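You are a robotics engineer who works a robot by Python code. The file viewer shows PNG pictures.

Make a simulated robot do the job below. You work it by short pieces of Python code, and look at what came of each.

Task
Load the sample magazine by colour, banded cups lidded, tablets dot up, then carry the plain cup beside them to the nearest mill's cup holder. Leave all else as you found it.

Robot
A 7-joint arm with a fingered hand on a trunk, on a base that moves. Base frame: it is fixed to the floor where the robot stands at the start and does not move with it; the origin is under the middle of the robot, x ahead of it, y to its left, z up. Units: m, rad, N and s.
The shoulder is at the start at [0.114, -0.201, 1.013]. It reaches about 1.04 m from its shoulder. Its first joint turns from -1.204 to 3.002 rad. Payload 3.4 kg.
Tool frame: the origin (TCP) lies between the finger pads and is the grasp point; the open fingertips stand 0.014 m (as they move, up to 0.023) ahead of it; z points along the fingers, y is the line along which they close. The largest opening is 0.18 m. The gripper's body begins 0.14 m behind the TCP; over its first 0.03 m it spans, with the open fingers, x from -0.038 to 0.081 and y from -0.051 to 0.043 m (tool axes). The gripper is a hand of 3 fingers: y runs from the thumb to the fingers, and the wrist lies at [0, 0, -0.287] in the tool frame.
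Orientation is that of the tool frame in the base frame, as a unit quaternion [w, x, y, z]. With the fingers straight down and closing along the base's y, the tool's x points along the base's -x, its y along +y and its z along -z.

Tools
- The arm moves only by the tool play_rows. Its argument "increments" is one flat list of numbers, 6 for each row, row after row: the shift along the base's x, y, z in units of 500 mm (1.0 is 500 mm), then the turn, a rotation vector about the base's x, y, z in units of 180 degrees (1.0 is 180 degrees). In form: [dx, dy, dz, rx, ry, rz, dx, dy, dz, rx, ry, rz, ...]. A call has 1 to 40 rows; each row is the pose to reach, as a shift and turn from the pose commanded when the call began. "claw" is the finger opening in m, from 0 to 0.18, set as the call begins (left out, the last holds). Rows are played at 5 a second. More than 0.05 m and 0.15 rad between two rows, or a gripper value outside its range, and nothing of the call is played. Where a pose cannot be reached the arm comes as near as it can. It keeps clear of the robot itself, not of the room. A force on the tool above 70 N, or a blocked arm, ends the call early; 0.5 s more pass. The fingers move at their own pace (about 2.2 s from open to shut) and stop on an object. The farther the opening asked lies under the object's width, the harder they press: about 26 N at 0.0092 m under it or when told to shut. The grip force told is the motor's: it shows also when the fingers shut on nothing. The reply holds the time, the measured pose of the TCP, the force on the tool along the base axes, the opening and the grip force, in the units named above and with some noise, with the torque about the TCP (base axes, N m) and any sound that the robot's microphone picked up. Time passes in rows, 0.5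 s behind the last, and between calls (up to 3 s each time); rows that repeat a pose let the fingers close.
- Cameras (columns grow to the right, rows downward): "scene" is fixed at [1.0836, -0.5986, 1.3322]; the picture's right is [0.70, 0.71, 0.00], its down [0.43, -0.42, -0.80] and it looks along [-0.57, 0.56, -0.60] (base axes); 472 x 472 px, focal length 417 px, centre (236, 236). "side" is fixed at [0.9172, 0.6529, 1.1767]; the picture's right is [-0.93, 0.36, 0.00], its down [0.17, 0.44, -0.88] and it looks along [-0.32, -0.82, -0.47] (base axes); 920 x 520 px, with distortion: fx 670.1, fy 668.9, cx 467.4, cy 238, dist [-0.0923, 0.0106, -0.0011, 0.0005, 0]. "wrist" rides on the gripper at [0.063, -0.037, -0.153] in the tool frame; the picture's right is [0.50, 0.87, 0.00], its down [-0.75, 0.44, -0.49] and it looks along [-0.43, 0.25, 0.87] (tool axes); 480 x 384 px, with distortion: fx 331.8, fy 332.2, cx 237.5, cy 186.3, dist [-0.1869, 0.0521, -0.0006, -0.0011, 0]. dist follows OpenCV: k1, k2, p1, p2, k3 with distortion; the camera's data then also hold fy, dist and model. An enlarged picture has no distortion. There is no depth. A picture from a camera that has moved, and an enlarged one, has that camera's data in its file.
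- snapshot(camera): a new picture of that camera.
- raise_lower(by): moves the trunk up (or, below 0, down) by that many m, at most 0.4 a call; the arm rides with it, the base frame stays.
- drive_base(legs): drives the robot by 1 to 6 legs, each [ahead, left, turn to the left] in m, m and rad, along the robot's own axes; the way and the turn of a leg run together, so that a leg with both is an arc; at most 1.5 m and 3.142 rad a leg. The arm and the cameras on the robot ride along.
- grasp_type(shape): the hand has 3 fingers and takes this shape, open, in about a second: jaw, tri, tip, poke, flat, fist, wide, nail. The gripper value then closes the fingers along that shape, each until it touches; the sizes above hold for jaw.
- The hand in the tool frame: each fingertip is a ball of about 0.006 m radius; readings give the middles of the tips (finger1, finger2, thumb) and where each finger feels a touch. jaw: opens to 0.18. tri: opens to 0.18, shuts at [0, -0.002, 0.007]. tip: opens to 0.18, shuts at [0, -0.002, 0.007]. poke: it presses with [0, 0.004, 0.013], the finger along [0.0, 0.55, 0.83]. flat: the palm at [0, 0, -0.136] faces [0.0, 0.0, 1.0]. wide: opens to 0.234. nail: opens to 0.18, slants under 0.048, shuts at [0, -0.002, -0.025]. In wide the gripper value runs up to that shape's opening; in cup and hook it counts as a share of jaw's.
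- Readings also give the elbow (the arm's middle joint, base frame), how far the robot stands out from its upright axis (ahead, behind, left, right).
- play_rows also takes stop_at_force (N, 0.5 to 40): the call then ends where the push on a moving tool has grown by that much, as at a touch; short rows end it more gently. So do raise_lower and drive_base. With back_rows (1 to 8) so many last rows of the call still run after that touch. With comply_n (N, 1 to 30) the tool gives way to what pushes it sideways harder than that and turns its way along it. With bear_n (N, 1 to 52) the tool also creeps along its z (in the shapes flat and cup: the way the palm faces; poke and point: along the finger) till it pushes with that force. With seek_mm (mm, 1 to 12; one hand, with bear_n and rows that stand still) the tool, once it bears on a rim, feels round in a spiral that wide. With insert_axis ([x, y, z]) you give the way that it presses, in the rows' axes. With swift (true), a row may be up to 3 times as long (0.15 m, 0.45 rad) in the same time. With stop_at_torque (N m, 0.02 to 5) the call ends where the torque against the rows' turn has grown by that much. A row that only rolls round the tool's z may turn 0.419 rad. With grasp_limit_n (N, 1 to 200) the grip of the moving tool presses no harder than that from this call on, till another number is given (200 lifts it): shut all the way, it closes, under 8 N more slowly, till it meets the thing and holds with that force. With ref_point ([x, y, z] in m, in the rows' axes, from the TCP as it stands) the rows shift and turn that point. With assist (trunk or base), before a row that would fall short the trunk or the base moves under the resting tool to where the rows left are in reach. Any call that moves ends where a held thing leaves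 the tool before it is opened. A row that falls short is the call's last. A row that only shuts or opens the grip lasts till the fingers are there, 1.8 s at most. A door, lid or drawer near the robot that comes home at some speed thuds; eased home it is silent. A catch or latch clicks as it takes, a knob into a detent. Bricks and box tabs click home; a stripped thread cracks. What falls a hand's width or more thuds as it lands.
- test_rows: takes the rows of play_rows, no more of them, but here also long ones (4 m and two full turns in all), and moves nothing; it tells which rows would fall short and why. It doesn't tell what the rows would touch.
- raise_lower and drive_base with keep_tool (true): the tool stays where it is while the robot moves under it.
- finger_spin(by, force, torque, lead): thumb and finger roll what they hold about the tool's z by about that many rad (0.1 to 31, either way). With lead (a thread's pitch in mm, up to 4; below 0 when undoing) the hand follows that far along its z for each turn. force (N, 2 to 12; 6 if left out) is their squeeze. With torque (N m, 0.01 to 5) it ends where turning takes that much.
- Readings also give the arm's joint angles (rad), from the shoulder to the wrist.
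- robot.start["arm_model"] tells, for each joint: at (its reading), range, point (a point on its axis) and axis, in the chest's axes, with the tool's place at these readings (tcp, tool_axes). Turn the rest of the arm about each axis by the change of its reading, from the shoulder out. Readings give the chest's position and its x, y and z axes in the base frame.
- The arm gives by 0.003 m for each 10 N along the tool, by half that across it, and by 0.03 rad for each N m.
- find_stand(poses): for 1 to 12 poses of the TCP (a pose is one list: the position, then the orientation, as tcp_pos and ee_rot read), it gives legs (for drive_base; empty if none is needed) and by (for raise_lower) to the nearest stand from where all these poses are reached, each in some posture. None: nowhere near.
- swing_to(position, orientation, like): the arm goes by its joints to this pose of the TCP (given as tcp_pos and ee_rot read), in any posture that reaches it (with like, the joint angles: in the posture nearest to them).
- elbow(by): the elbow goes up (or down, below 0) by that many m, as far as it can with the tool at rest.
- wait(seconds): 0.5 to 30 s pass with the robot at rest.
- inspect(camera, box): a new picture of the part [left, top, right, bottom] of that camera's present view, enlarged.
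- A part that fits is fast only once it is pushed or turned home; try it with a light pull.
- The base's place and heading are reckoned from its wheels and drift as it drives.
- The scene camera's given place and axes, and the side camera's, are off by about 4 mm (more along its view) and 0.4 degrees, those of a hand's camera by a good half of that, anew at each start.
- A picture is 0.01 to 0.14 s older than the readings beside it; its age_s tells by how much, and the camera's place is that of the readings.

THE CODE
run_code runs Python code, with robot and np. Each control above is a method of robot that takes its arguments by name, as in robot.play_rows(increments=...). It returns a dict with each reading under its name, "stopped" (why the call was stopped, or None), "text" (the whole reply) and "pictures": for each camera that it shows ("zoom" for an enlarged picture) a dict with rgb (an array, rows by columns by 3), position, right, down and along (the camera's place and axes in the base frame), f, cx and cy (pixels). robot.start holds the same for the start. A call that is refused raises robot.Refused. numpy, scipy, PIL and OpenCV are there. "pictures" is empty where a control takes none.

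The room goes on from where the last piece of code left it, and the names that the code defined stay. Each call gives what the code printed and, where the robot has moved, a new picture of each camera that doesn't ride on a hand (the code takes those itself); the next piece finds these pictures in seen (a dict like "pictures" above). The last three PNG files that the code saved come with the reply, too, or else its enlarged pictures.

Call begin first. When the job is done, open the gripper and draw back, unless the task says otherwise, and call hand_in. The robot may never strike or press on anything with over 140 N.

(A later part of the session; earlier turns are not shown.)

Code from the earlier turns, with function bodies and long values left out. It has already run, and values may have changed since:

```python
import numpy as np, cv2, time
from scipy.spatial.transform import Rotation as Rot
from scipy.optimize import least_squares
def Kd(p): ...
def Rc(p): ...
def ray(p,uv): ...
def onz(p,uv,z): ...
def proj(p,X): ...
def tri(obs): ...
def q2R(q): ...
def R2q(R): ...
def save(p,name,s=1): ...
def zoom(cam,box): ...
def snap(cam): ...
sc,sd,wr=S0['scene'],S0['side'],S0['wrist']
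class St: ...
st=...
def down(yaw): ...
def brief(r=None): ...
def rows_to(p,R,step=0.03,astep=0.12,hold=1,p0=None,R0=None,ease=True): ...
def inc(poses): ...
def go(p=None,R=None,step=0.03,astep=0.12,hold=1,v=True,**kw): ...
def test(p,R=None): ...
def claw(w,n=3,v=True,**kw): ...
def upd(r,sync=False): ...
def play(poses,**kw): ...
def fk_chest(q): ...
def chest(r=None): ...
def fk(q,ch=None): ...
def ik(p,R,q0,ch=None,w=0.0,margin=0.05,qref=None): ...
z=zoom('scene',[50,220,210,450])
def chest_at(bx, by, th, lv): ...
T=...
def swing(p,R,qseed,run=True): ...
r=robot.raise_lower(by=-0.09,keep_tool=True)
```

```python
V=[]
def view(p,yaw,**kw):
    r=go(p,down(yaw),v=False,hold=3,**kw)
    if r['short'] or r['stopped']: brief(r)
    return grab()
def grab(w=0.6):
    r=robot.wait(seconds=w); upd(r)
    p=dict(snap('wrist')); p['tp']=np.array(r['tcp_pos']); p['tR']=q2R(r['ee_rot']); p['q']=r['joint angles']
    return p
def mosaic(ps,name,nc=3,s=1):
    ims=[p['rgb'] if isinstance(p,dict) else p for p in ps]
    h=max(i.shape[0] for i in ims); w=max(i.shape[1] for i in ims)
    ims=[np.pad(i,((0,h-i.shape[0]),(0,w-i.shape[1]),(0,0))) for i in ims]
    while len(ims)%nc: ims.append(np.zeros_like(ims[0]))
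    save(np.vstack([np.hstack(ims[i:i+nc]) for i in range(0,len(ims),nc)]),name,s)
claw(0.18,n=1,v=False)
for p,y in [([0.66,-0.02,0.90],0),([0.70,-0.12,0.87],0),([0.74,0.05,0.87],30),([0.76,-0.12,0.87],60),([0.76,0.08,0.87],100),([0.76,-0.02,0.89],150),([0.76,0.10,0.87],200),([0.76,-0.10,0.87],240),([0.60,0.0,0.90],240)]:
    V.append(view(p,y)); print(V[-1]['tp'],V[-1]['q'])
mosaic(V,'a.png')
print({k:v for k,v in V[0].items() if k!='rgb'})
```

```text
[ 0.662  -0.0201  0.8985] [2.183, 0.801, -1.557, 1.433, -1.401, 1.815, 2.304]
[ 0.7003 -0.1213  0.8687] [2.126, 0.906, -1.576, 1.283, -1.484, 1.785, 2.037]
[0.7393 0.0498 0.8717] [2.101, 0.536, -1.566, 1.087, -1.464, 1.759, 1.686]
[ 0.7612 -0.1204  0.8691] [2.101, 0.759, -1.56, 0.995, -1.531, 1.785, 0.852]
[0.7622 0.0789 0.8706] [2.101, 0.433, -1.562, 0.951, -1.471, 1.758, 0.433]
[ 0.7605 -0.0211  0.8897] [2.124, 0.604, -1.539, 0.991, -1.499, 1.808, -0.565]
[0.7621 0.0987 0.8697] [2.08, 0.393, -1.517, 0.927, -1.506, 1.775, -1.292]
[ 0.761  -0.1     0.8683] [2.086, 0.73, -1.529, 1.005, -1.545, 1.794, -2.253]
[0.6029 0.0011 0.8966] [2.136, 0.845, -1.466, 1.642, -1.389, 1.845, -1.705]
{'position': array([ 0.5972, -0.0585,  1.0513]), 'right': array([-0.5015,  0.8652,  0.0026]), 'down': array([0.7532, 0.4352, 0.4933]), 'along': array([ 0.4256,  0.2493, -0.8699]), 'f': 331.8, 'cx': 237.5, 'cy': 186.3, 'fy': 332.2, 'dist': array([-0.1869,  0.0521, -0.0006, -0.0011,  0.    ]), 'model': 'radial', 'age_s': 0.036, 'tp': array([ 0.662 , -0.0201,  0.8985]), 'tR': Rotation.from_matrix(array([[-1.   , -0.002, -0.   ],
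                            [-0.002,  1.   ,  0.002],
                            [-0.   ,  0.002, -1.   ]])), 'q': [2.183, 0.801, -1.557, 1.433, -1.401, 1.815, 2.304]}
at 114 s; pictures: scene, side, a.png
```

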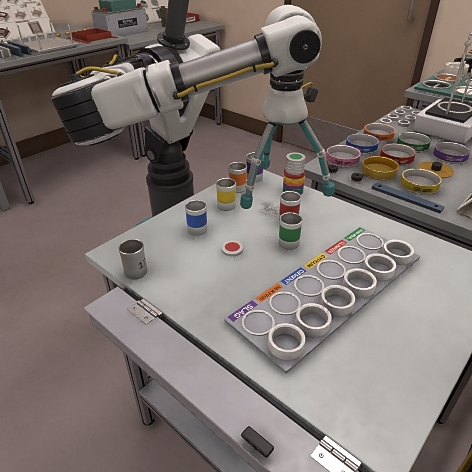

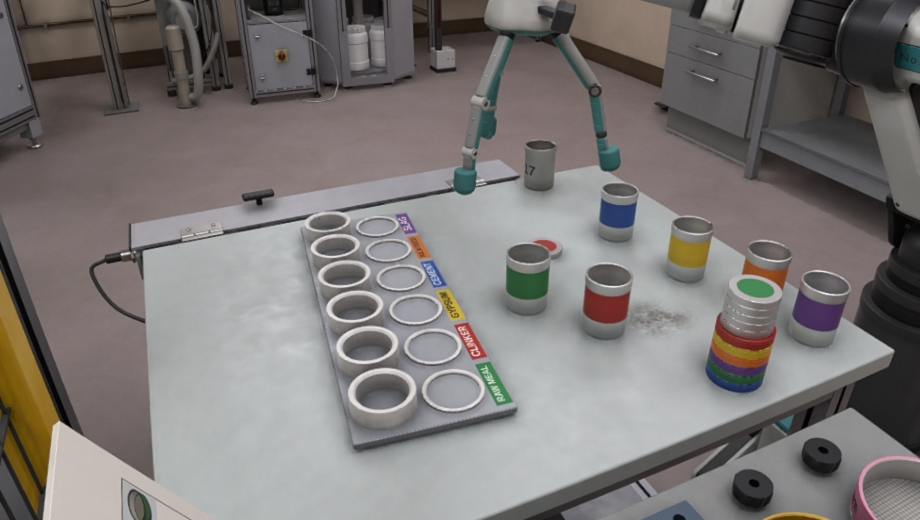

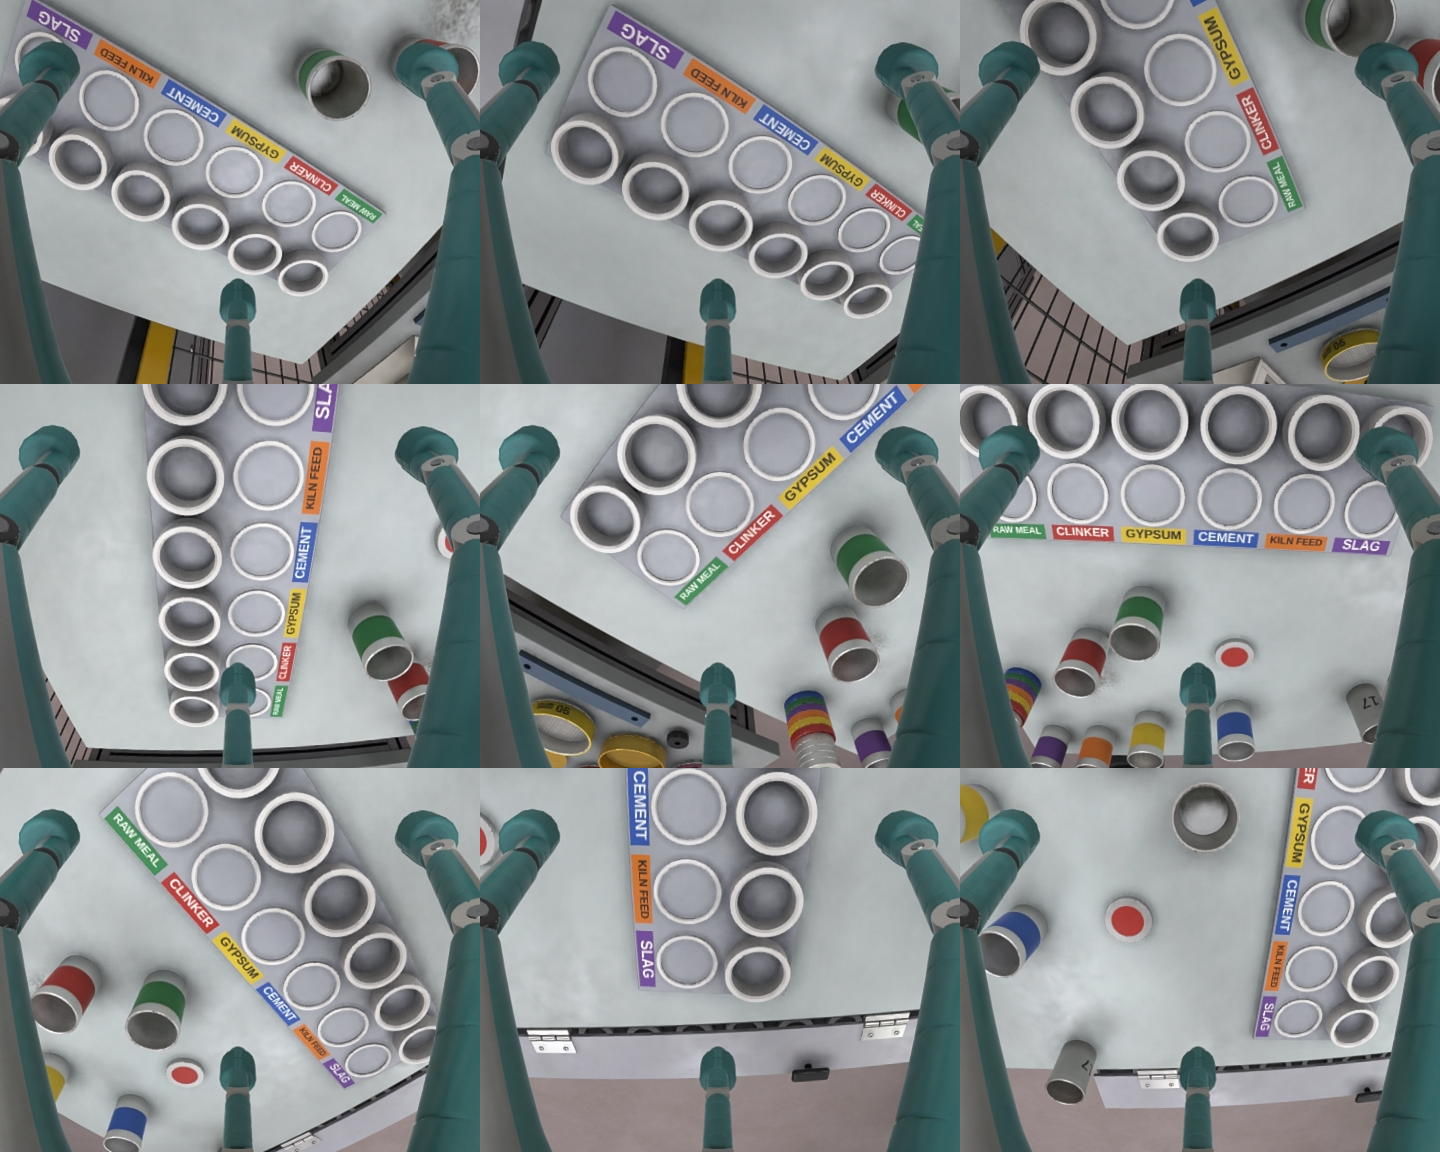

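```python
for p,y in [([0.52,0.16,0.92],210),([0.46,0.10,0.92],150),([0.48,0.22,0.93],150),([0.47,0.16,0.92],90),([0.45,-0.02,0.91],90),([0.52,0.0,0.90],30)]:
    V.append(view(p,y)); print(V[-1]['tp'],V[-1]['q'])
mosaic(V[9:],'a.png')
```

```text
[0.5224 0.1614 0.9168] [2.208, 0.525, -1.487, 1.728, -1.258, 1.768, -0.773]
[0.4598 0.1009 0.9202] [2.337, 0.717, -1.557, 1.981, -1.14, 1.709, 0.332]
[0.4827 0.2195 0.9304] [2.328, 0.394, -1.569, 1.728, -1.145, 1.669, 0.389]
[0.4701 0.1597 0.9199] [2.419, 0.557, -1.719, 1.885, -1.096, 1.569, 1.372]
[ 0.4502 -0.0202  0.9086] [2.365, 1.068, -1.696, 2.103, -1.201, 1.721, 1.126]
[ 0.5214 -0.0001  0.8983] [2.297, 0.939, -1.777, 1.894, -1.265, 1.649, 2.063]
at 133 s; pictures: scene, side, a.png
```

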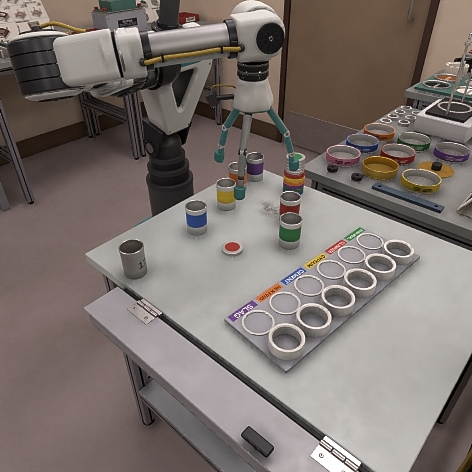

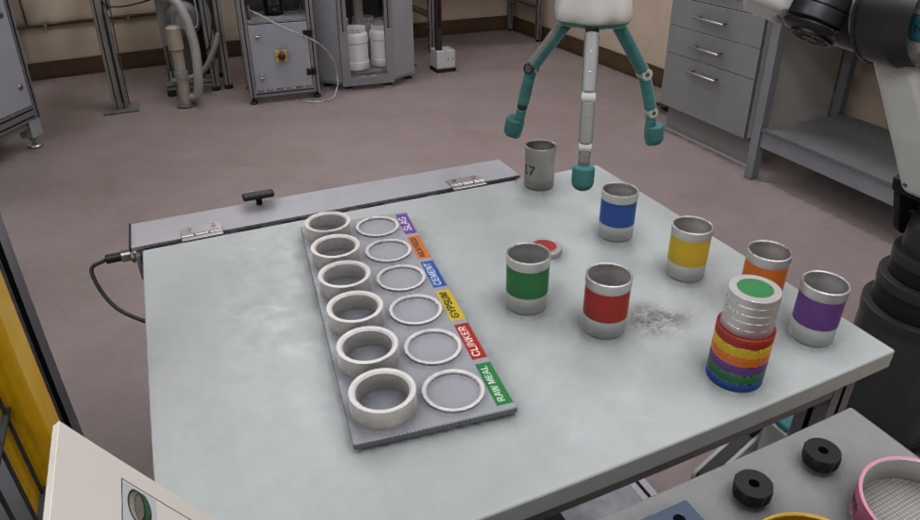

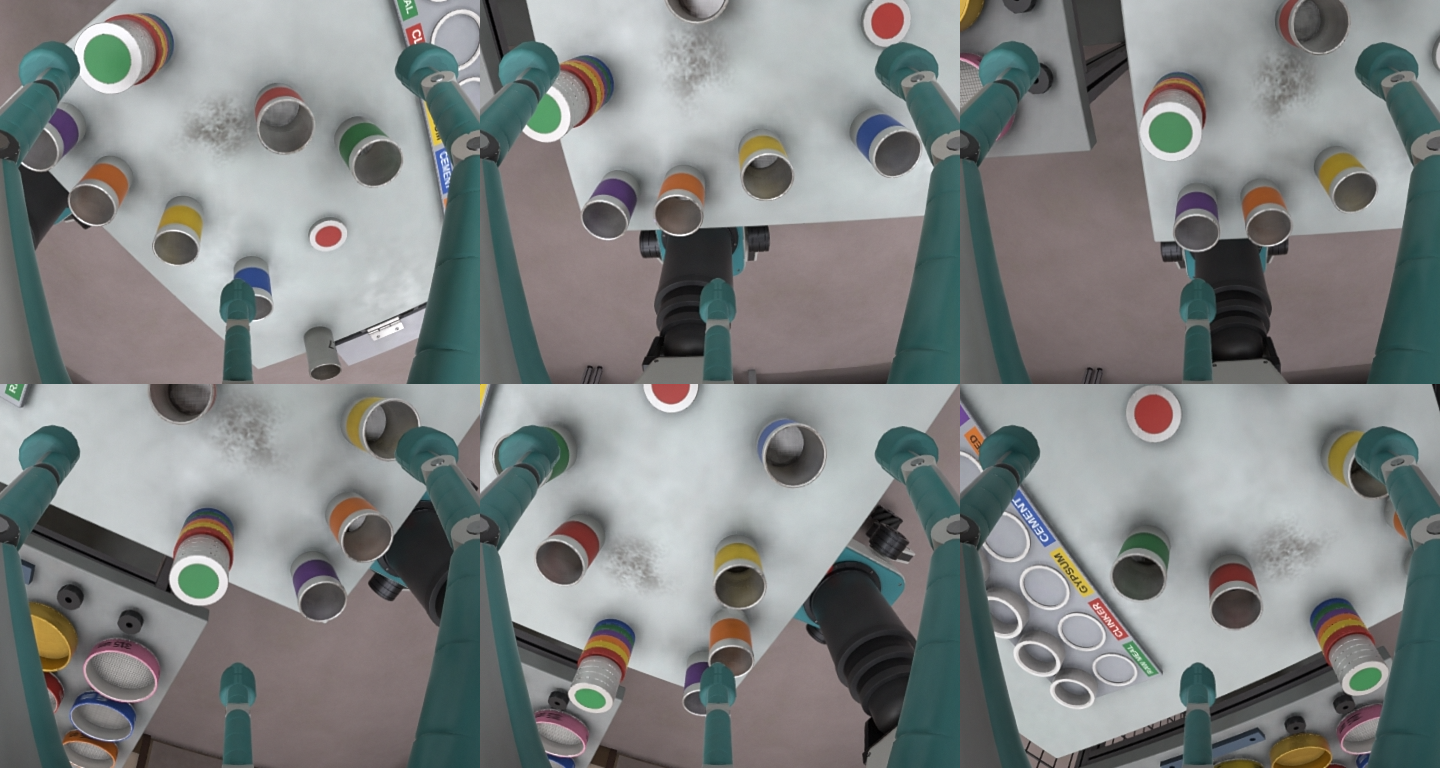

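```python
lib5 = r'''
from scipy.ndimage import map_coordinates, gaussian_filter
from scipy.optimize import minimize
TH=np.linspace(0,2*np.pi,48,endpoint=False); CU=np.c_[np.cos(TH),np.sin(TH),0*TH]
def fproj(p,X):
    K,d=Kd(p); Y=(X-p['position'])@Rc(p); x=Y[...,0]/Y[...,2]; y=Y[...,1]/Y[...,2]; r2=x*x+y*y
    k=1+d[0]*r2+d[1]*r2*r2
    return np.stack([K[0,0]*(x*k+2*d[2]*x*y+d[3]*(r2+2*x*x))+K[0,2],K[1,1]*(y*k+d[2]*(r2+2*y*y)+2*d[3]*x*y)+K[1,2]],-1)
def samp(I,uv): return map_coordinates(I,[uv[...,1]-0.5,uv[...,0]-0.5],order=1,mode='nearest')
def teal(p):
    h=cv2.cvtColor(p['rgb'],cv2.COLOR_RGB2HSV)
    return ((h[...,0]>80)&(h[...,0]<100)&(h[...,1]>70)).astype(float)
def chan(p,mode):
    a=p['rgb'].astype(float)
    if mode in('ridge','bright'): return gaussian_filter(a.min(2),0.6)
    if mode=='dark': return -gaussian_filter(a.mean(2),0.6)
    return gaussian_filter(a.max(2)-a.min(2),0.6)
def fitc(p,c,r,mode='ridge',w=0.003,search=0.008,fitr=True,occl=0.1):
    c=np.array(c,float); H,Wd=p['rgb'].shape[:2]
    Y=(c-p['position'])@Rc(p)
    if Y[2]<0.02 or np.hypot(Y[0],Y[1])/Y[2]>1.1: return None
    uv=fproj(p,c+CU*(r+w))
    if uv[:,0].min()<2 or uv[:,1].min()<2 or uv[:,0].max()>Wd-2 or uv[:,1].max()>H-2: return None
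    tl=teal(p)
    if samp(tl,uv).mean()>occl: return None
    I=chan(p,mode)
    def sc_(C,rr):
        f=lambda q: samp(I,fproj(p,C[...,None,:]+CU*q))
        if mode=='ridge': v=f(rr)-0.5*(f(rr-w)+f(rr+w))
        else: v=f(rr-w)-f(rr+w)
        return (np.sign(v)*np.sqrt(np.abs(v)+4)-2*np.sign(v)).mean(-1)
    g=np.arange(-search,search+1e-6,0.0007); G=np.stack(np.meshgrid(g,g,[0]),-1).reshape(-1,3)
    s=sc_(c+G,r); b=G[np.argmax(s)]
    res=minimize(lambda x:-sc_(c+np.array([x[0],x[1],0])/1000,r+(x[2]/1000 if fitr else 0)),[b[0]*1000,b[1]*1000,0],method='Nelder-Mead',options=dict(xatol=0.02,fatol=1e-4,initial_simplex=np.array([b[0]*1000,b[1]*1000,0])+np.vstack([np.zeros(3),0.5*np.eye(3)])))
    x=res.x/1000; C=c+np.array([x[0],x[1],0])
    return dict(c=C,r=r+(x[2] if fitr else 0),uv=fproj(p,C),s=-res.fun)
def draw(p,circs,s=2,col=(255,0,255)):
    im=cv2.resize(p['rgb'],None,fx=s,fy=s,interpolation=cv2.INTER_CUBIC).copy()
    for c,r in circs:
        if ((np.array(c)-p['position'])@Rc(p))[2]<0.02: continue
        for u in fproj(p,np.array(c)+CU*r)*s:
            if abs(u).max()<1e4: cv2.circle(im,(int(u[0]),int(u[1])),1,col,-1)
    return im
def adj(p,x):
    # x: 3 shift (camera axes, m), 3 turn (camera axes, rad)
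    R=Rc(p); q=dict(p); q['position']=np.array(p['position'])+R@x[:3]; R2=R@Rot.from_rotvec(x[3:6]).as_matrix()
    q['right'],q['down'],q['along']=R2.T; return q
'''
open('lib5.py','w').write(lib5); exec(lib5)
cols=['green','red','yellow','blue','orange','purple']
O={}
for n,uv in zip(cols,[(383,389),(367,343),(354.5,304),(344,273),(335,244),(327,220)]): O['sock_'+n]=dict(c=onz(sd,uv,0.752),r=0.0295,m='ridge',w=0.004)
for n,uv in zip(cols,[(453.5,390),(433,346),(415,309),(401,277),(388,250),(377,226)]): O['ring_'+n]=dict(c=onz(sd,uv,0.732),r=0.0295,m='ridge',w=0.003)
for n,uv in dict(green=(528,252),red=(608.5,273),blue=(619.5,189),yellow=(691.5,224),orange=(769,250),purple=(825,281),plain=(540,145)).items(): O['cup_'+n]=dict(c=onz(sd,uv,0.792),r=0.0245,m='ridge',w=0.0017)
O['dot_red']=dict(c=np.array([0.5296,-0.0658,0.7293]),r=0.0175,m='dot',w=0.001)
O['dot_green']=dict(c=np.array([0.4602,0.2442,0.8275]),r=0.0175,m='dot',w=0.001)
def detect(views,search):
    D=[]
    for i,p in enumerate(views):
        for k,o in O.items():
            f=fitc(p,o['c'],o['r'],o['m'],o['w'],search)
            if f: D.append((i,k,f))
    return D
D=detect(V,0.014)
mosaic([draw(p,[(f['c'],f['r']) for j,k,f in D if j==i],1) for i,p in enumerate(V)],'a.png',4)
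for k in O: print(k,[(i,*np.round((f['c']-O[k]['c'])[:2]*1000).astype(int).tolist(),round(f['r']*1000,1),round(f['s'],1)) for i,kk,f in D if kk==k][:5])
```

```text
sock_green [(0, 1, -1, np.float64(29.1), np.float64(6.3)), (1, 4, 3, np.float64(29.4), np.float64(5.7)), (2, 1, -1, np.float64(29.1), np.float64(6.5)), (3, 2, 0, np.float64(28.6), np.float64(6.1)), (4, 0, 0, np.float64(29.1), np.float64(7.7))]
sock_red [(0, 0, 1, np.float64(29.3), np.float64(7.1)), (1, 3, 5, np.float64(29.7), np.float64(6.6)), (2, 0, 1, np.float64(29.1), np.float64(7.2)), (3, 1, 3, np.float64(29.4), np.float64(7.6)), (4, -1, 2, np.float64(29.1), np.float64(8.3))]
sock_yellow [(0, 0, 4, np.float64(29.3), np.float64(7.1)), (1, 3, 7, np.float64(29.6), np.float64(6.8)), (2, 0, 4, np.float64(29.0), np.float64(7.2)), (3, 1, 6, np.float64(29.3), np.float64(7.7)), (6, -1, 4, np.float64(29.2), np.float64(7.7))]
sock_blue [(0, -1, 1, np.float64(29.2), np.float64(7.0)), (1, 2, 4, np.float64(29.5), np.float64(6.9)), (3, 0, 3, np.float64(29.2), np.float64(7.8)), (6, -2, 1, np.float64(29.4), np.float64(7.2)), (7, 0, 2, np.float64(29.1), np.float64(8.3))]
sock_orange [(0, -1, 5, np.float64(29.1), np.float64(7.0)), (1, 2, 7, np.float64(29.3), np.float64(6.9)), (3, 1, 7, np.float64(29.0), np.float64(8.2)), (6, -2, 5, np.float64(29.5), np.float64(6.8)), (7, 0, 6, np.float64(29.2), np.float64(7.8))]
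sock_purple [(1, 2, 7, np.float64(29.2), np.float64(6.6)), (7, 0, 6, np.float64(29.2), np.float64(6.6)), (8, 0, 6, np.float64(29.3), np.float64(6.0))]
ring_green [(0, 2, 1, np.float64(29.3), np.float64(5.9)), (2, 1, 0, np.float64(29.1), np.float64(6.0)), (4, -1, 1, np.float64(29.3), np.float64(6.6)), (6, 0, 0, np.float64(29.2), np.float64(6.7)), (14, 4, 3, np.float64(29.2), np.float64(5.2))]
ring_red [(0, 1, 2, np.float64(29.3), np.float64(6.0)), (1, 4, 5, np.float64(29.4), np.float64(5.9)), (2, 1, 1, np.float64(29.1), np.float64(6.0)), (4, -1, 2, np.float64(29.3), np.float64(6.3)), (5, 0, 2, np.float64(29.2), np.float64(6.6))]
ring_yellow [(0, 0, 2, np.float64(29.3), np.float64(6.0)), (1, 3, 5, np.float64(29.4), np.float64(6.0)), (2, 0, 2, np.float64(29.1), np.float64(6.2)), (3, 1, 5, np.float64(29.1), np.float64(6.3)), (4, -2, 2, np.float64(29.3), np.float64(6.7))]
ring_blue [(0, 1, 3, np.float64(29.2), np.float64(6.3)), (1, 3, 5, np.float64(29.4), np.float64(6.1)), (3, 1, 6, np.float64(29.1), np.float64(6.5)), (5, 0, 3, np.float64(29.3), np.float64(6.5)), (6, -1, 2, np.float64(29.2), np.float64(6.3))]
ring_orange [(0, 0, 3, np.float64(29.1), np.float64(6.3)), (1, 2, 5, np.float64(29.4), np.float64(6.1)), (3, 0, 5, np.float64(29.2), np.float64(6.7)), (5, -1, 3, np.float64(29.3), np.float64(6.4)), (6, -2, 2, np.float64(29.2), np.float64(5.7))]
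ring_purple [(1, 2, 5, np.float64(29.3), np.float64(6.4)), (6, -3, 2, np.float64(29.3), np.float64(5.1)), (7, -1, 3, np.float64(29.4), np.float64(6.3)), (8, 1, 3, np.float64(29.2), np.float64(5.6))]
cup_green [(0, 1, 3, np.float64(24.9), np.float64(3.6)), (3, 3, 5, np.float64(24.8), np.float64(4.2)), (4, 0, 4, np.float64(25.0), np.float64(3.6)), (5, 2, 4, np.float64(25.0), np.float64(3.1)), (6, 0, 4, np.float64(25.0), np.float64(3.3))]
cup_red [(4, 0, 5, np.float64(25.1), np.float64(2.9)), (5, 2, 5, np.float64(25.0), np.float64(3.0)), (6, 1, 5, np.float64(24.9), np.float64(3.0)), (9, 4, 3, np.float64(24.9), np.float64(3.5)), (13, 4, 5, np.float64(25.0), np.float64(4.2))]
cup_blue [(5, 1, 5, np.float64(25.2), np.float64(2.2)), (10, 3, 5, np.float64(25.0), np.float64(3.9)), (13, 4, 7, np.float64(25.0), np.float64(4.5))]
cup_yellow [(9, 5, 5, np.float64(24.9), np.float64(3.6)), (10, 3, 5, np.float64(24.9), np.float64(4.0)), (11, 3, 4, np.float64(25.0), np.float64(3.4)), (13, 4, 7, np.float64(25.0), np.float64(4.0))]
cup_orange [(9, 6, 3, np.float64(24.9), np.float64(4.4)), (10, 3, 3, np.float64(25.0), np.float64(4.4)), (11, 2, 2, np.float64(25.1), np.float64(3.8)), (12, 5, 3, np.float64(24.9), np.float64(4.1))]
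cup_purple [(10, 4, 4, np.float64(25.0), np.float64(4.3)), (11, 4, 3, np.float64(24.9), np.float64(3.7)), (12, 6, 3, np.float64(24.7), np.float64(3.8))]
cup_plain [(8, 2, 6, np.float64(25.2), np.float64(2.3)), (9, 2, 3, np.float64(25.4), np.float64(1.4))]
dot_red [(5, -2, -3, np.float64(17.2), np.float64(4.5)), (6, -3, -2, np.float64(17.2), np.float64(4.1)), (8, -1, -2, np.float64(17.3), np.float64(5.4)), (9, -1, -4, np.float64(17.3), np.float64(4.2)), (14, -1, -2, np.float64(17.4), np.float64(5.5))]
dot_green [(9, 1, -2, np.float64(17.3), np.float64(4.9)), (11, -1, -1, np.float64(17.4), np.float64(4.2)), (12, 0, -2, np.float64(17.2), np.float64(4.3)), (13, 1, 4, np.float64(17.0), np.float64(3.5)), (14, 0, 2, np.float64(17.0), np.float64(3.4))]
at 133 s; pictures: a.png
```

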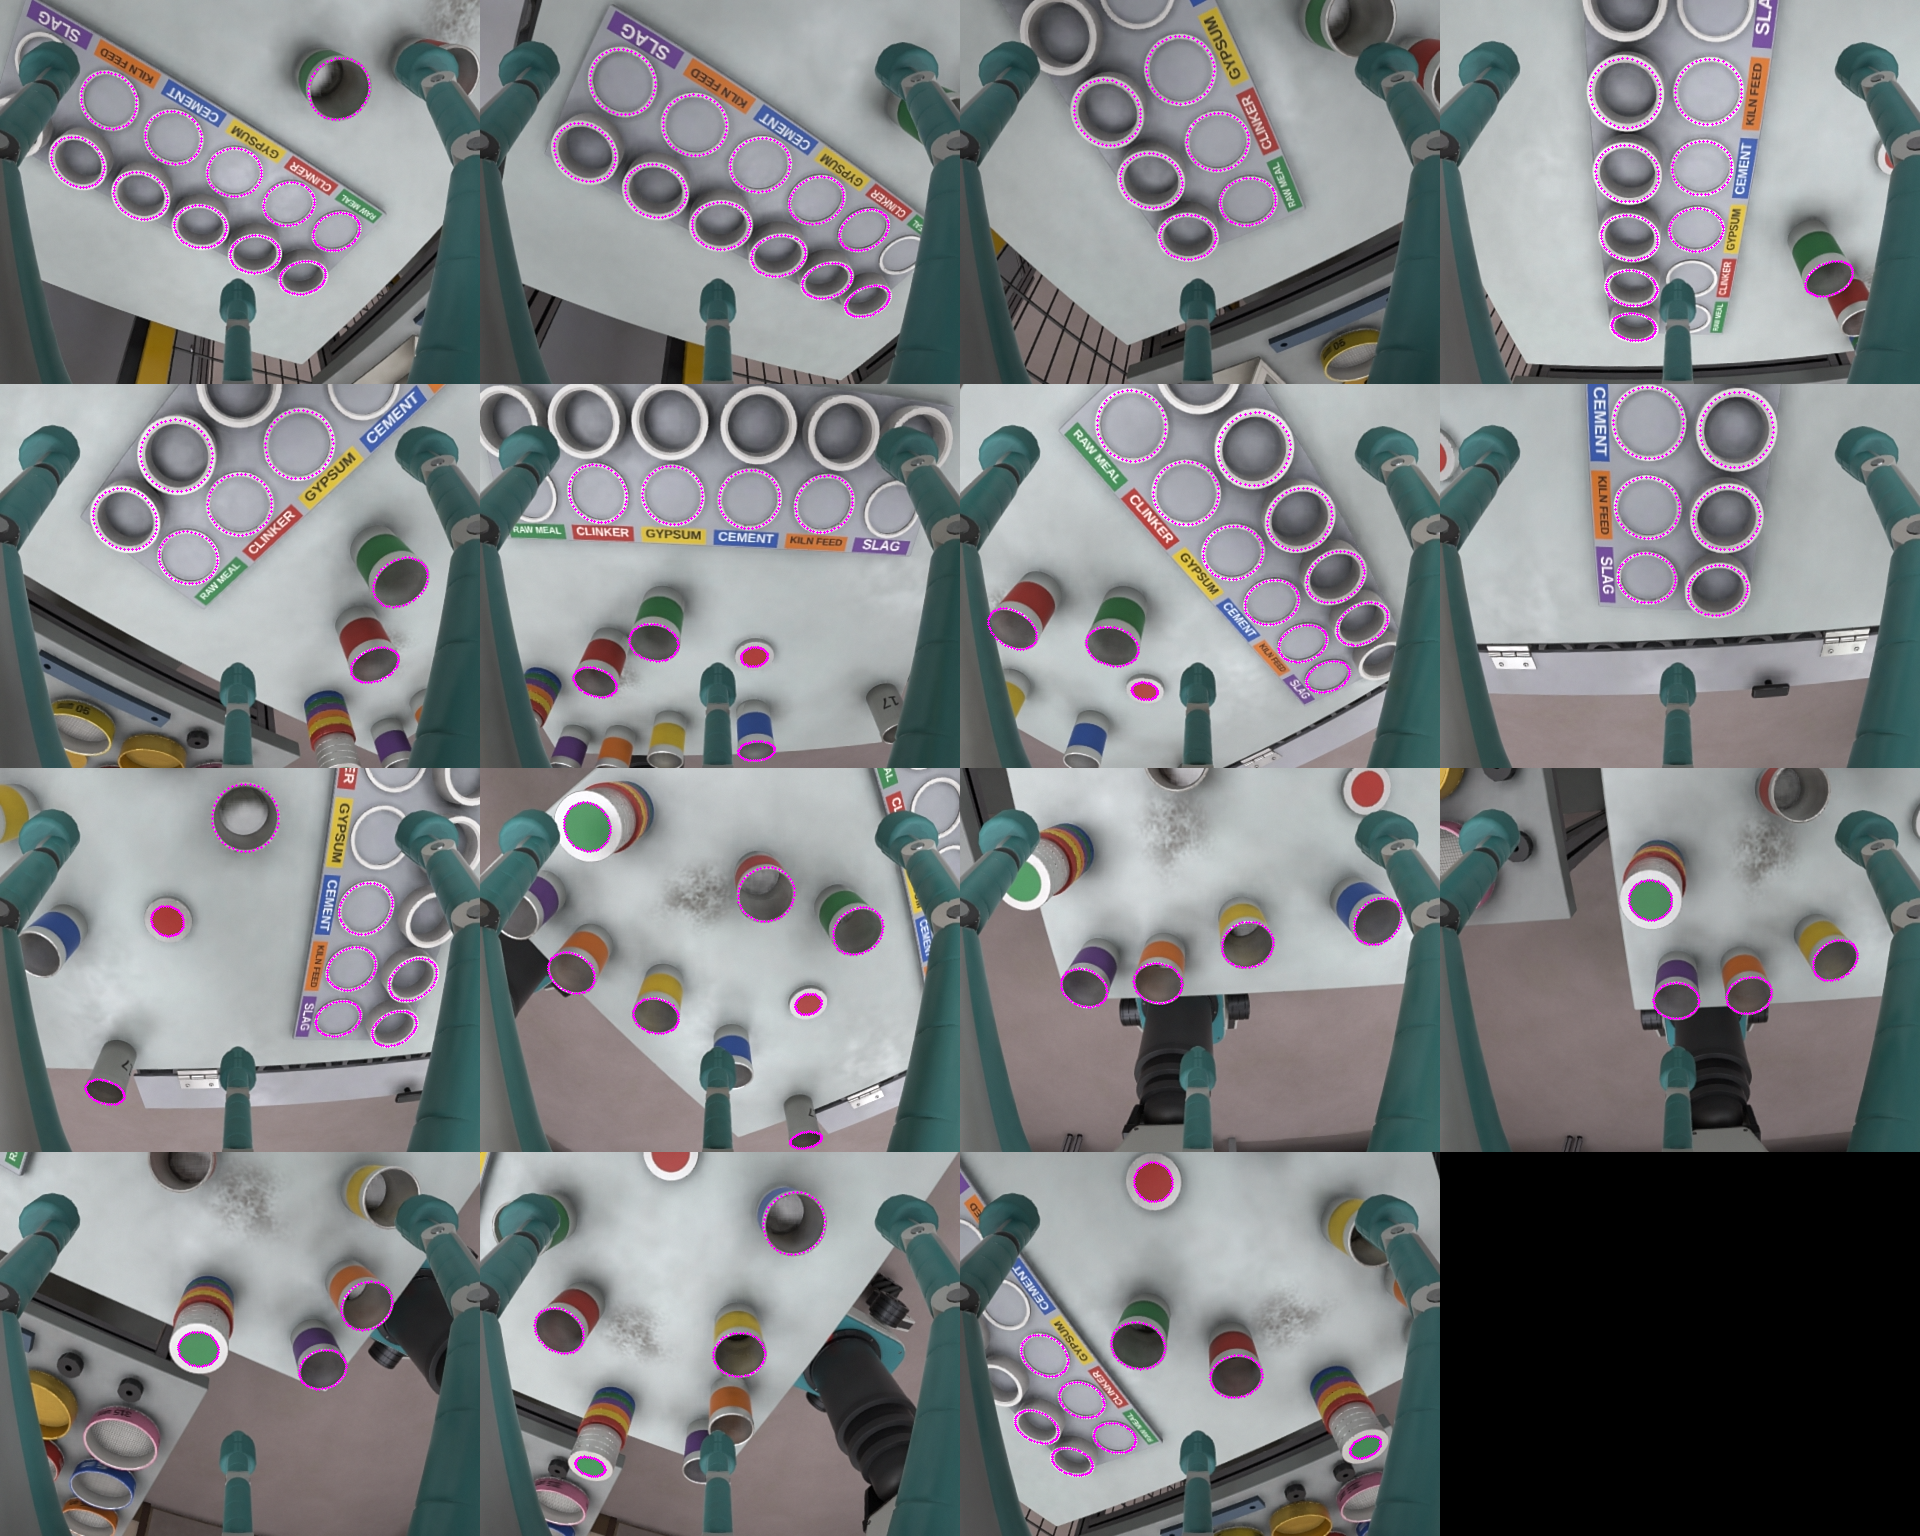

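```python
ZS=[('side',zoom('side',[280,190,580,460])),('side',zoom('side',[480,120,880,400])),('scene',zoom('scene',[210,215,430,385])),('scene',zoom('scene',[100,130,330,300]))]
views=V+[z for _,z in ZS]; kind=['wrist']*len(V)+[k for k,_ in ZS]
keys=list(O); ci={'wrist':0,'side':1,'scene':2}
def BA(D,pv=True):
    nV=len(V)
    x0=np.r_[np.zeros(18),np.concatenate([O[k]['c'] for k in keys]),np.zeros(3*nV)]
    def cams(x):
        out=[]
        for i,p in enumerate(views):
            q=adj(p,x[6*ci[kind[i]]:6*ci[kind[i]]+6])
            if i<nV and pv: q['position']=q['position']+x[18+3*len(keys)+3*i:][:3]
            out.append(q)
        return out
    def f(x):
        C=cams(x); res=[]
        for i,p in enumerate(C):
            d=[(keys.index(k),ff['uv']) for j,k,ff in D if j==i]
            if not d: continue
            X=np.array([x[18+3*a:21+3*a] for a,_ in d]); U=np.array([u for _,u in d])
            res.append(((fproj(p,X)-U)/(0.3 if i<nV else 0.7)).ravel())
        pr=np.r_[x[:3]/0.003,x[3:6]/0.005,x[6:9]/0.008,x[9:12]/0.012,x[12:15]/0.008,x[15:18]/0.012,x[18+3*len(keys):]/0.0008]
        return np.r_[np.concatenate(res),pr]
    s=least_squares(f,x0,loss='soft_l1',x_scale=1e-3)
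    return s
D=detect(views,0.014); s=BA(D); x=s.x
print('rms',np.sqrt(np.mean(s.fun**2)))
CAL={k:x[6*i:6*i+6].copy() for k,i in ci.items()}; print(CAL)
for a,k in enumerate(keys): O[k]['c']=x[18+3*a:21+3*a].copy(); print(k,O[k]['c'],np.round(np.median([f['r'] for i,kk,f in D if kk==k]),4))
print((x[18+3*len(keys):].reshape(-1,3)*1000).round(1))
```

```text
rms 0.4103169454169146
{'wrist': array([-0.0002,  0.0009,  0.0002,  0.0033,  0.0013, -0.0025]), 'side': array([-0.0004, -0.0035,  0.0051, -0.0037,  0.0001,  0.0021]), 'scene': array([-0.0084,  0.0002,  0.0028,  0.0035,  0.0038,  0.0076])}
sock_green [0.8176 0.1665 0.7534] 0.0291
sock_red [0.8141 0.0928 0.7537] 0.0294
sock_yellow [0.8105 0.0189 0.7537] 0.0293
sock_blue [ 0.807  -0.0551  0.7538] 0.0293
sock_orange [ 0.8035 -0.129   0.7537] 0.0293
sock_purple [ 0.8    -0.203   0.7534] 0.0292
ring_green [0.7479 0.1701 0.735 ] 0.0292
ring_red [0.7443 0.0961 0.7351] 0.0292
ring_yellow [0.7408 0.0222 0.7352] 0.0292
ring_blue [ 0.7372 -0.0517  0.7352] 0.0292
ring_orange [ 0.7337 -0.1257  0.7353] 0.0292
ring_purple [ 0.73   -0.1997  0.7351] 0.0293
cup_green [0.6083 0.0426 0.7929] 0.0249
cup_red [0.5458 0.1181 0.7929] 0.0249
cup_blue [ 0.4103 -0.0741  0.793 ] 0.025
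cup_yellow [0.3832 0.0533 0.7929] 0.0249
cup_orange [0.3383 0.142  0.7931] 0.0249
cup_purple [0.3308 0.2215 0.793 ] 0.0249
cup_plain [ 0.4347 -0.2732  0.7931] 0.0251
dot_red [ 0.5283 -0.0684  0.7296] 0.0172
dot_green [0.4601 0.2423 0.8293] 0.0173
[[ 1.1  0.7  0.4]
 [-0.7 -0.1 -1.1]
 [ 0.1  0.8  0.9]
 [-0.6 -0.4  0.9]
 [ 0.7  0.2 -0.7]
 [-0.6  0.3  0. ]
 [ 0.7 -0.5  0.3]
 [-0.1  0.3 -0.5]
 [-0.  -0.3  0.6]
 [-1.7  0.   0.1]
 [ 0.6  0.1 -0.1]
 [ 0.1 -0.  -1. ]
 [-0.1  0.2  1. ]
 [-0.  -0.9 -0.7]
 [ 0.2 -0.4 -0.3]]
at 133 s; pictures: 133_zoom.png, 134_zoom.png, 135_zoom.png
```

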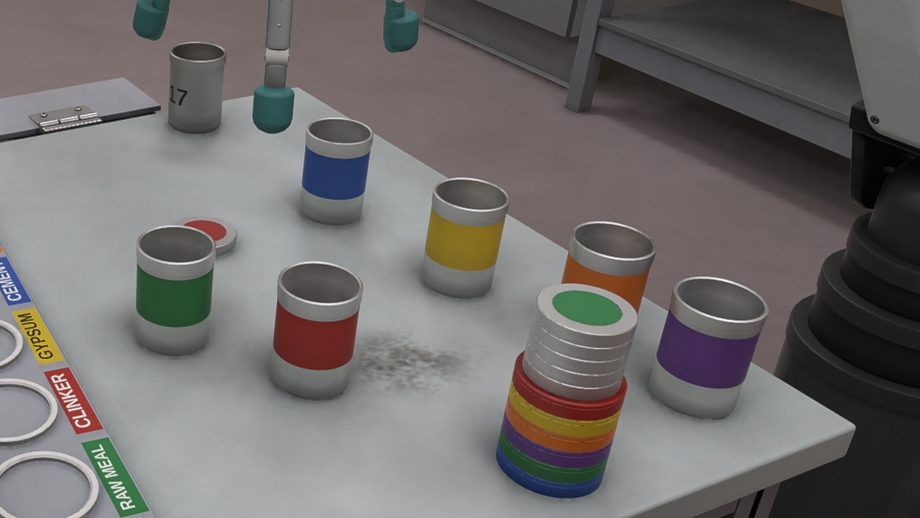

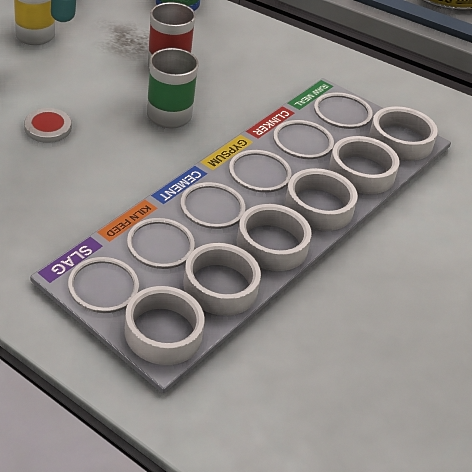

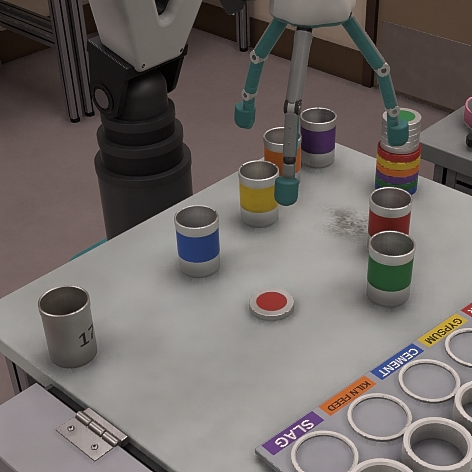

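```python
def cal(p,cam): return adj(p,CAL[cam])
def Z(cam,box): return cal(zoom(cam,box),cam)
def zat(cam,X,half):
    base=cal(sd,'side') if cam=='side' else cal(sc,'scene') if cam=='scene' else cal(snap('wrist'),'wrist')
    u=proj(base,X); H,Wd=base['rgb'].shape[:2]; hx=half*Wd/H
    cx=np.clip(u[0],hx,Wd-hx); cy=np.clip(u[1],half,H-half)
    return Z(cam,[cx-hx,cy-half,cx+hx,cy+half])
def prof(p,c,rs):
    I=p['rgb'].astype(float).mean(2)
    return np.array([samp(I,fproj(p,c+CU*r)).mean() for r in rs])
rs=np.arange(0.022,0.036,0.0005)
print((rs*1000))
for i,k in [(3,'ring_orange'),(7,'ring_blue'),(7,'sock_blue'),(3,'sock_orange'),(14,'dot_red'),(8,'cup_green')]:
    p=cal(V[i],'wrist'); o=O[k]; f=fitc(p,o['c'],o['r'],o['m'],o['w'],0.003)
    print(k,prof(p,f['c'],rs).round().astype(int))
z=zat('side',[0.46,0.242,0.775],62); save(z,'a.png',1.5); zs=z
z=zat('side',[0.78,0.17,0.74],48); save(z,'b.png',1.5)
save(draw(z,[(O['ring_green']['c'],0.0275),(O['ring_green']['c'],0.031),(O['sock_green']['c'],0.026),(O['sock_green']['c'],0.032),(O['sock_green']['c']-[0,0,0.0225],0.032)],1.5),'c.png')
```

```text
[22.  22.5 23.  23.5 24.  24.5 25.  25.5 26.  26.5 27.  27.5 28.  28.5 29.  29.5 30.  30.5 31.  31.5 32.  32.5 33.  33.5 34.  34.5 35.  35.5]
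ring_orange [177 175 173 171 169 165 160 159 165 178 195 213 227 235 237 236 227 204 177 161 156 157 158 159 160 161 162 163]
Traceback (most recent call last):
  File "code24", line 16, in <module>
    print(k,prof(p,f['c'],rs).round().astype(int))
                   ~^^^^^
TypeError: 'NoneType' object is not subscriptable
at 133 s; pictures: none, as the robot has not moved
```

```python
for i,k in [(7,'ring_orange'),(7,'sock_blue'),(3,'sock_orange'),(14,'dot_red'),(11,'dot_green'),(8,'cup_green')]:
    p=cal(V[i],'wrist'); o=O[k]; f=fitc(p,o['c'],o['r'],o['m'],o['w'],0.003)
    if f: print(k,prof(p,f['c'],rs).round().astype(int))
z=zat('side',[0.46,0.242,0.775],62); save(z,'a.png',1.5); zs=z
z=zat('side',[0.78,0.17,0.74],48); save(z,'b.png',1.5)
save(draw(z,[(O['ring_green']['c'],0.0275),(O['ring_green']['c'],0.031),(O['sock_green']['c'],0.026),(O['sock_green']['c'],0.032),(O['sock_green']['c']-[0,0,0.0225],0.032)],1.5),'c.png')
```

```text
ring_orange [153 151 149 148 146 142 139 139 147 159 175 191 204 212 216 216 210 193 167 145 137 137 138 139 139 140 141 142]
sock_orange [101 102 103 104 106 113 129 158 184 196 202 210 221 228 230 230 231 232 224 199 159 130 118 117 117 117 116 115]
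dot_red [181 181 182 182 182 178 164 145 132 127 129 131 134 136 138 140 143 145 147 149 151 152 153 155 156 157 158 158]
dot_green [224 224 224 225 225 218 200 177 160 155 153 151 150 148 146 145 144 144 143 142 141 140 139 139 138 137 135 133]
cup_green [ 80  83  94 119 148 164 167 161 154 151 151 151 152 153 154 155 156 157 158 159 160 160 161 162 163 164 164 165]
at 133 s; pictures: a.png, b.png, c.png
```

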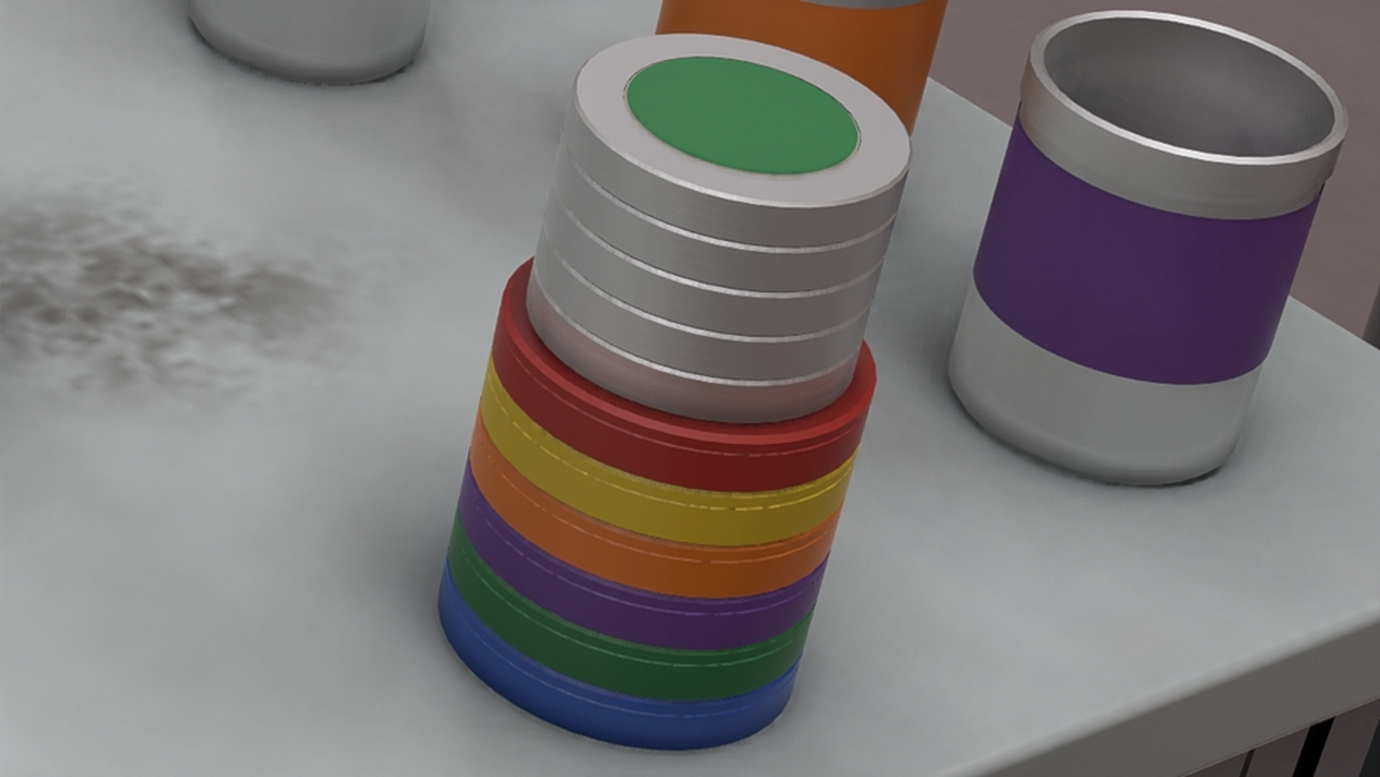

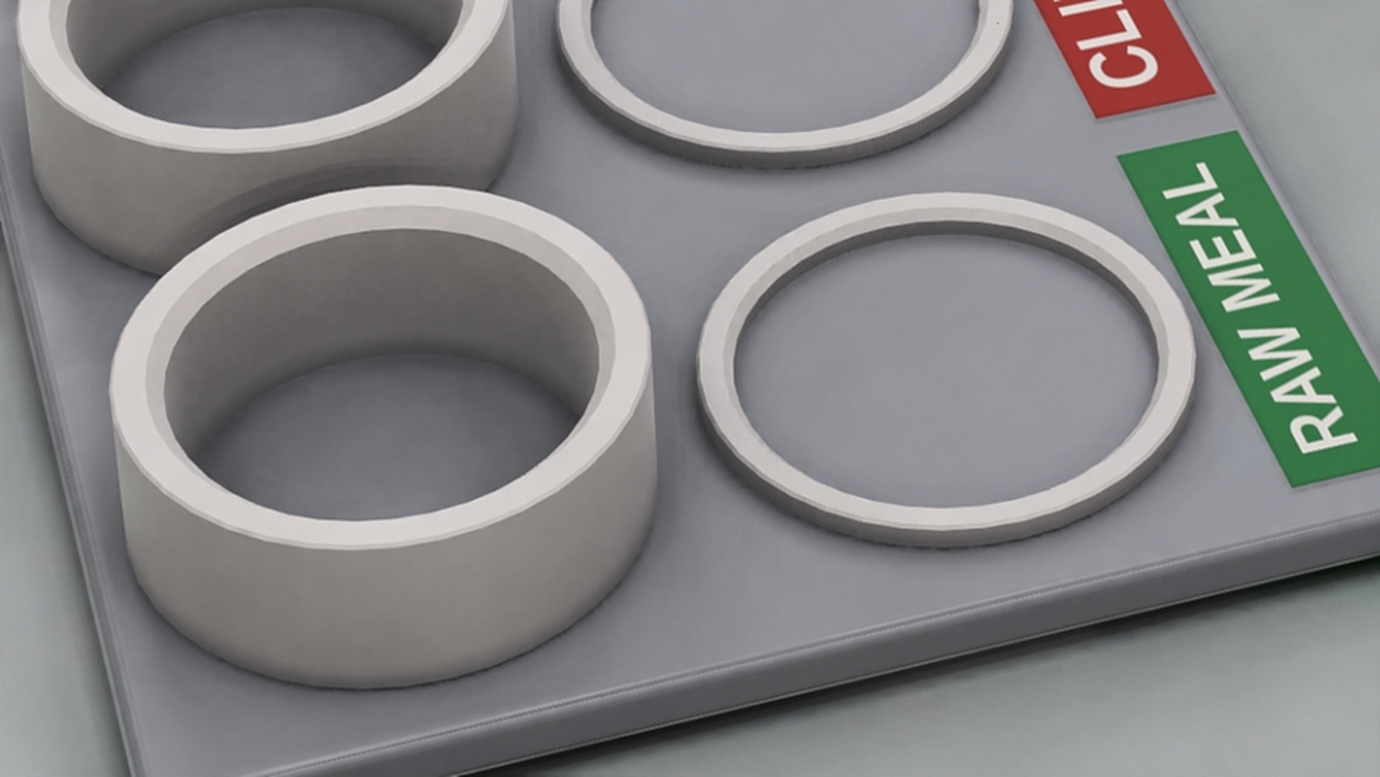

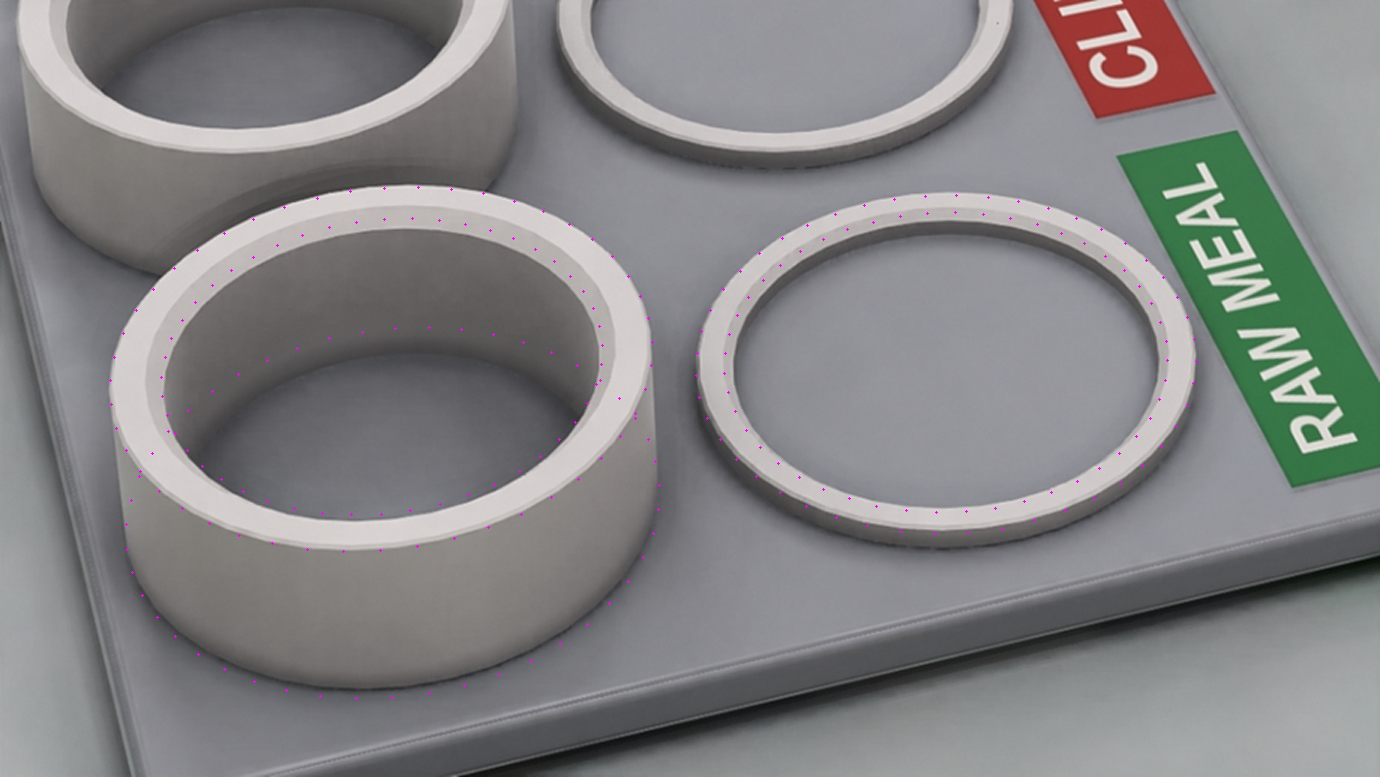

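```python
r=go([0.62,0.12,0.90],down(60),claw=0.06)
r=go([0.68,0.22,0.85],down(60))
ims=[]
for shp in ['jaw','tip','nail']:
    r=robot.grasp_type(shape=shp); upd(r)
    for w in [0.052]:
        r=claw(w,n=10); print(shp,r['fingertips'])
        z=zat('side',st.p+[0,0,0.012],55)
        R=q2R(r['ee_rot']); im=z['rgb'].copy()
        for t in r['fingertips']:
            X=np.array(r['tcp_pos'])+R.apply(t); u=proj(z,X); d=np.linalg.norm(X-z['position'])
            cv2.circle(im,(int(u[0]),int(u[1])),int(0.006*z['f']/d),(255,0,255),1)
        ims.append(im)
mosaic(ims,'a.png',2)
```

```text
t 135.7 pos [0.6209, 0.1196, 0.8993] dp [ 0.9 -0.4 -0.7] dR [-0.003 -0.002  0.002] F [-0.2, -0.6, 0.0] T [0.01, 0.0, -0.02] gap 0.0579 gf 0.1 stop None
t 137.5 pos [0.6767, 0.2192, 0.85] dp [-3.3 -0.8  0. ] dR [0.    0.    0.003] F [0.4, -0.6, 0.6] T [0.01, 0.0, -0.01] gap 0.0594 gf 0.1 stop None
t 142.7 pos [0.6767, 0.219, 0.8502] dp [-3.3 -1.   0.2] dR [0.002 0.001 0.   ] F [0.7, 0.2, -0.1] T [-0.02, 0.0, 0.01] gap 0.0532 gf 0.1 stop None
jaw [[0.0265, 0.0157, 0.0075], [-0.0276, 0.0155, 0.0075], [0.0002, -0.0328, 0.0068]]
t 147.8 pos [0.6767, 0.219, 0.8502] dp [-3.3 -1.   0.2] dR [0.002 0.001 0.   ] F [0.7, 0.1, 0.2] T [0.02, 0.01, 0.02] gap 0.0524 gf 0.0 stop None
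tip [[0.0273, 0.0157, 0.0063], [-0.0265, 0.0159, 0.0062], [-0.0008, -0.0318, 0.0065]]
t 152.9 pos [0.6767, 0.219, 0.8502] dp [-3.3 -1.   0.2] dR [0.002 0.001 0.   ] F [0.6, -0.6, -0.1] T [0.03, -0.02, -0.01] gap 0.0519 gf 0.0 stop None
nail [[0.0283, 0.0155, -0.0193], [-0.0282, 0.0162, -0.02], [0.0001, -0.0326, -0.0185]]
at 153 s; pictures: scene, side, a.png
```

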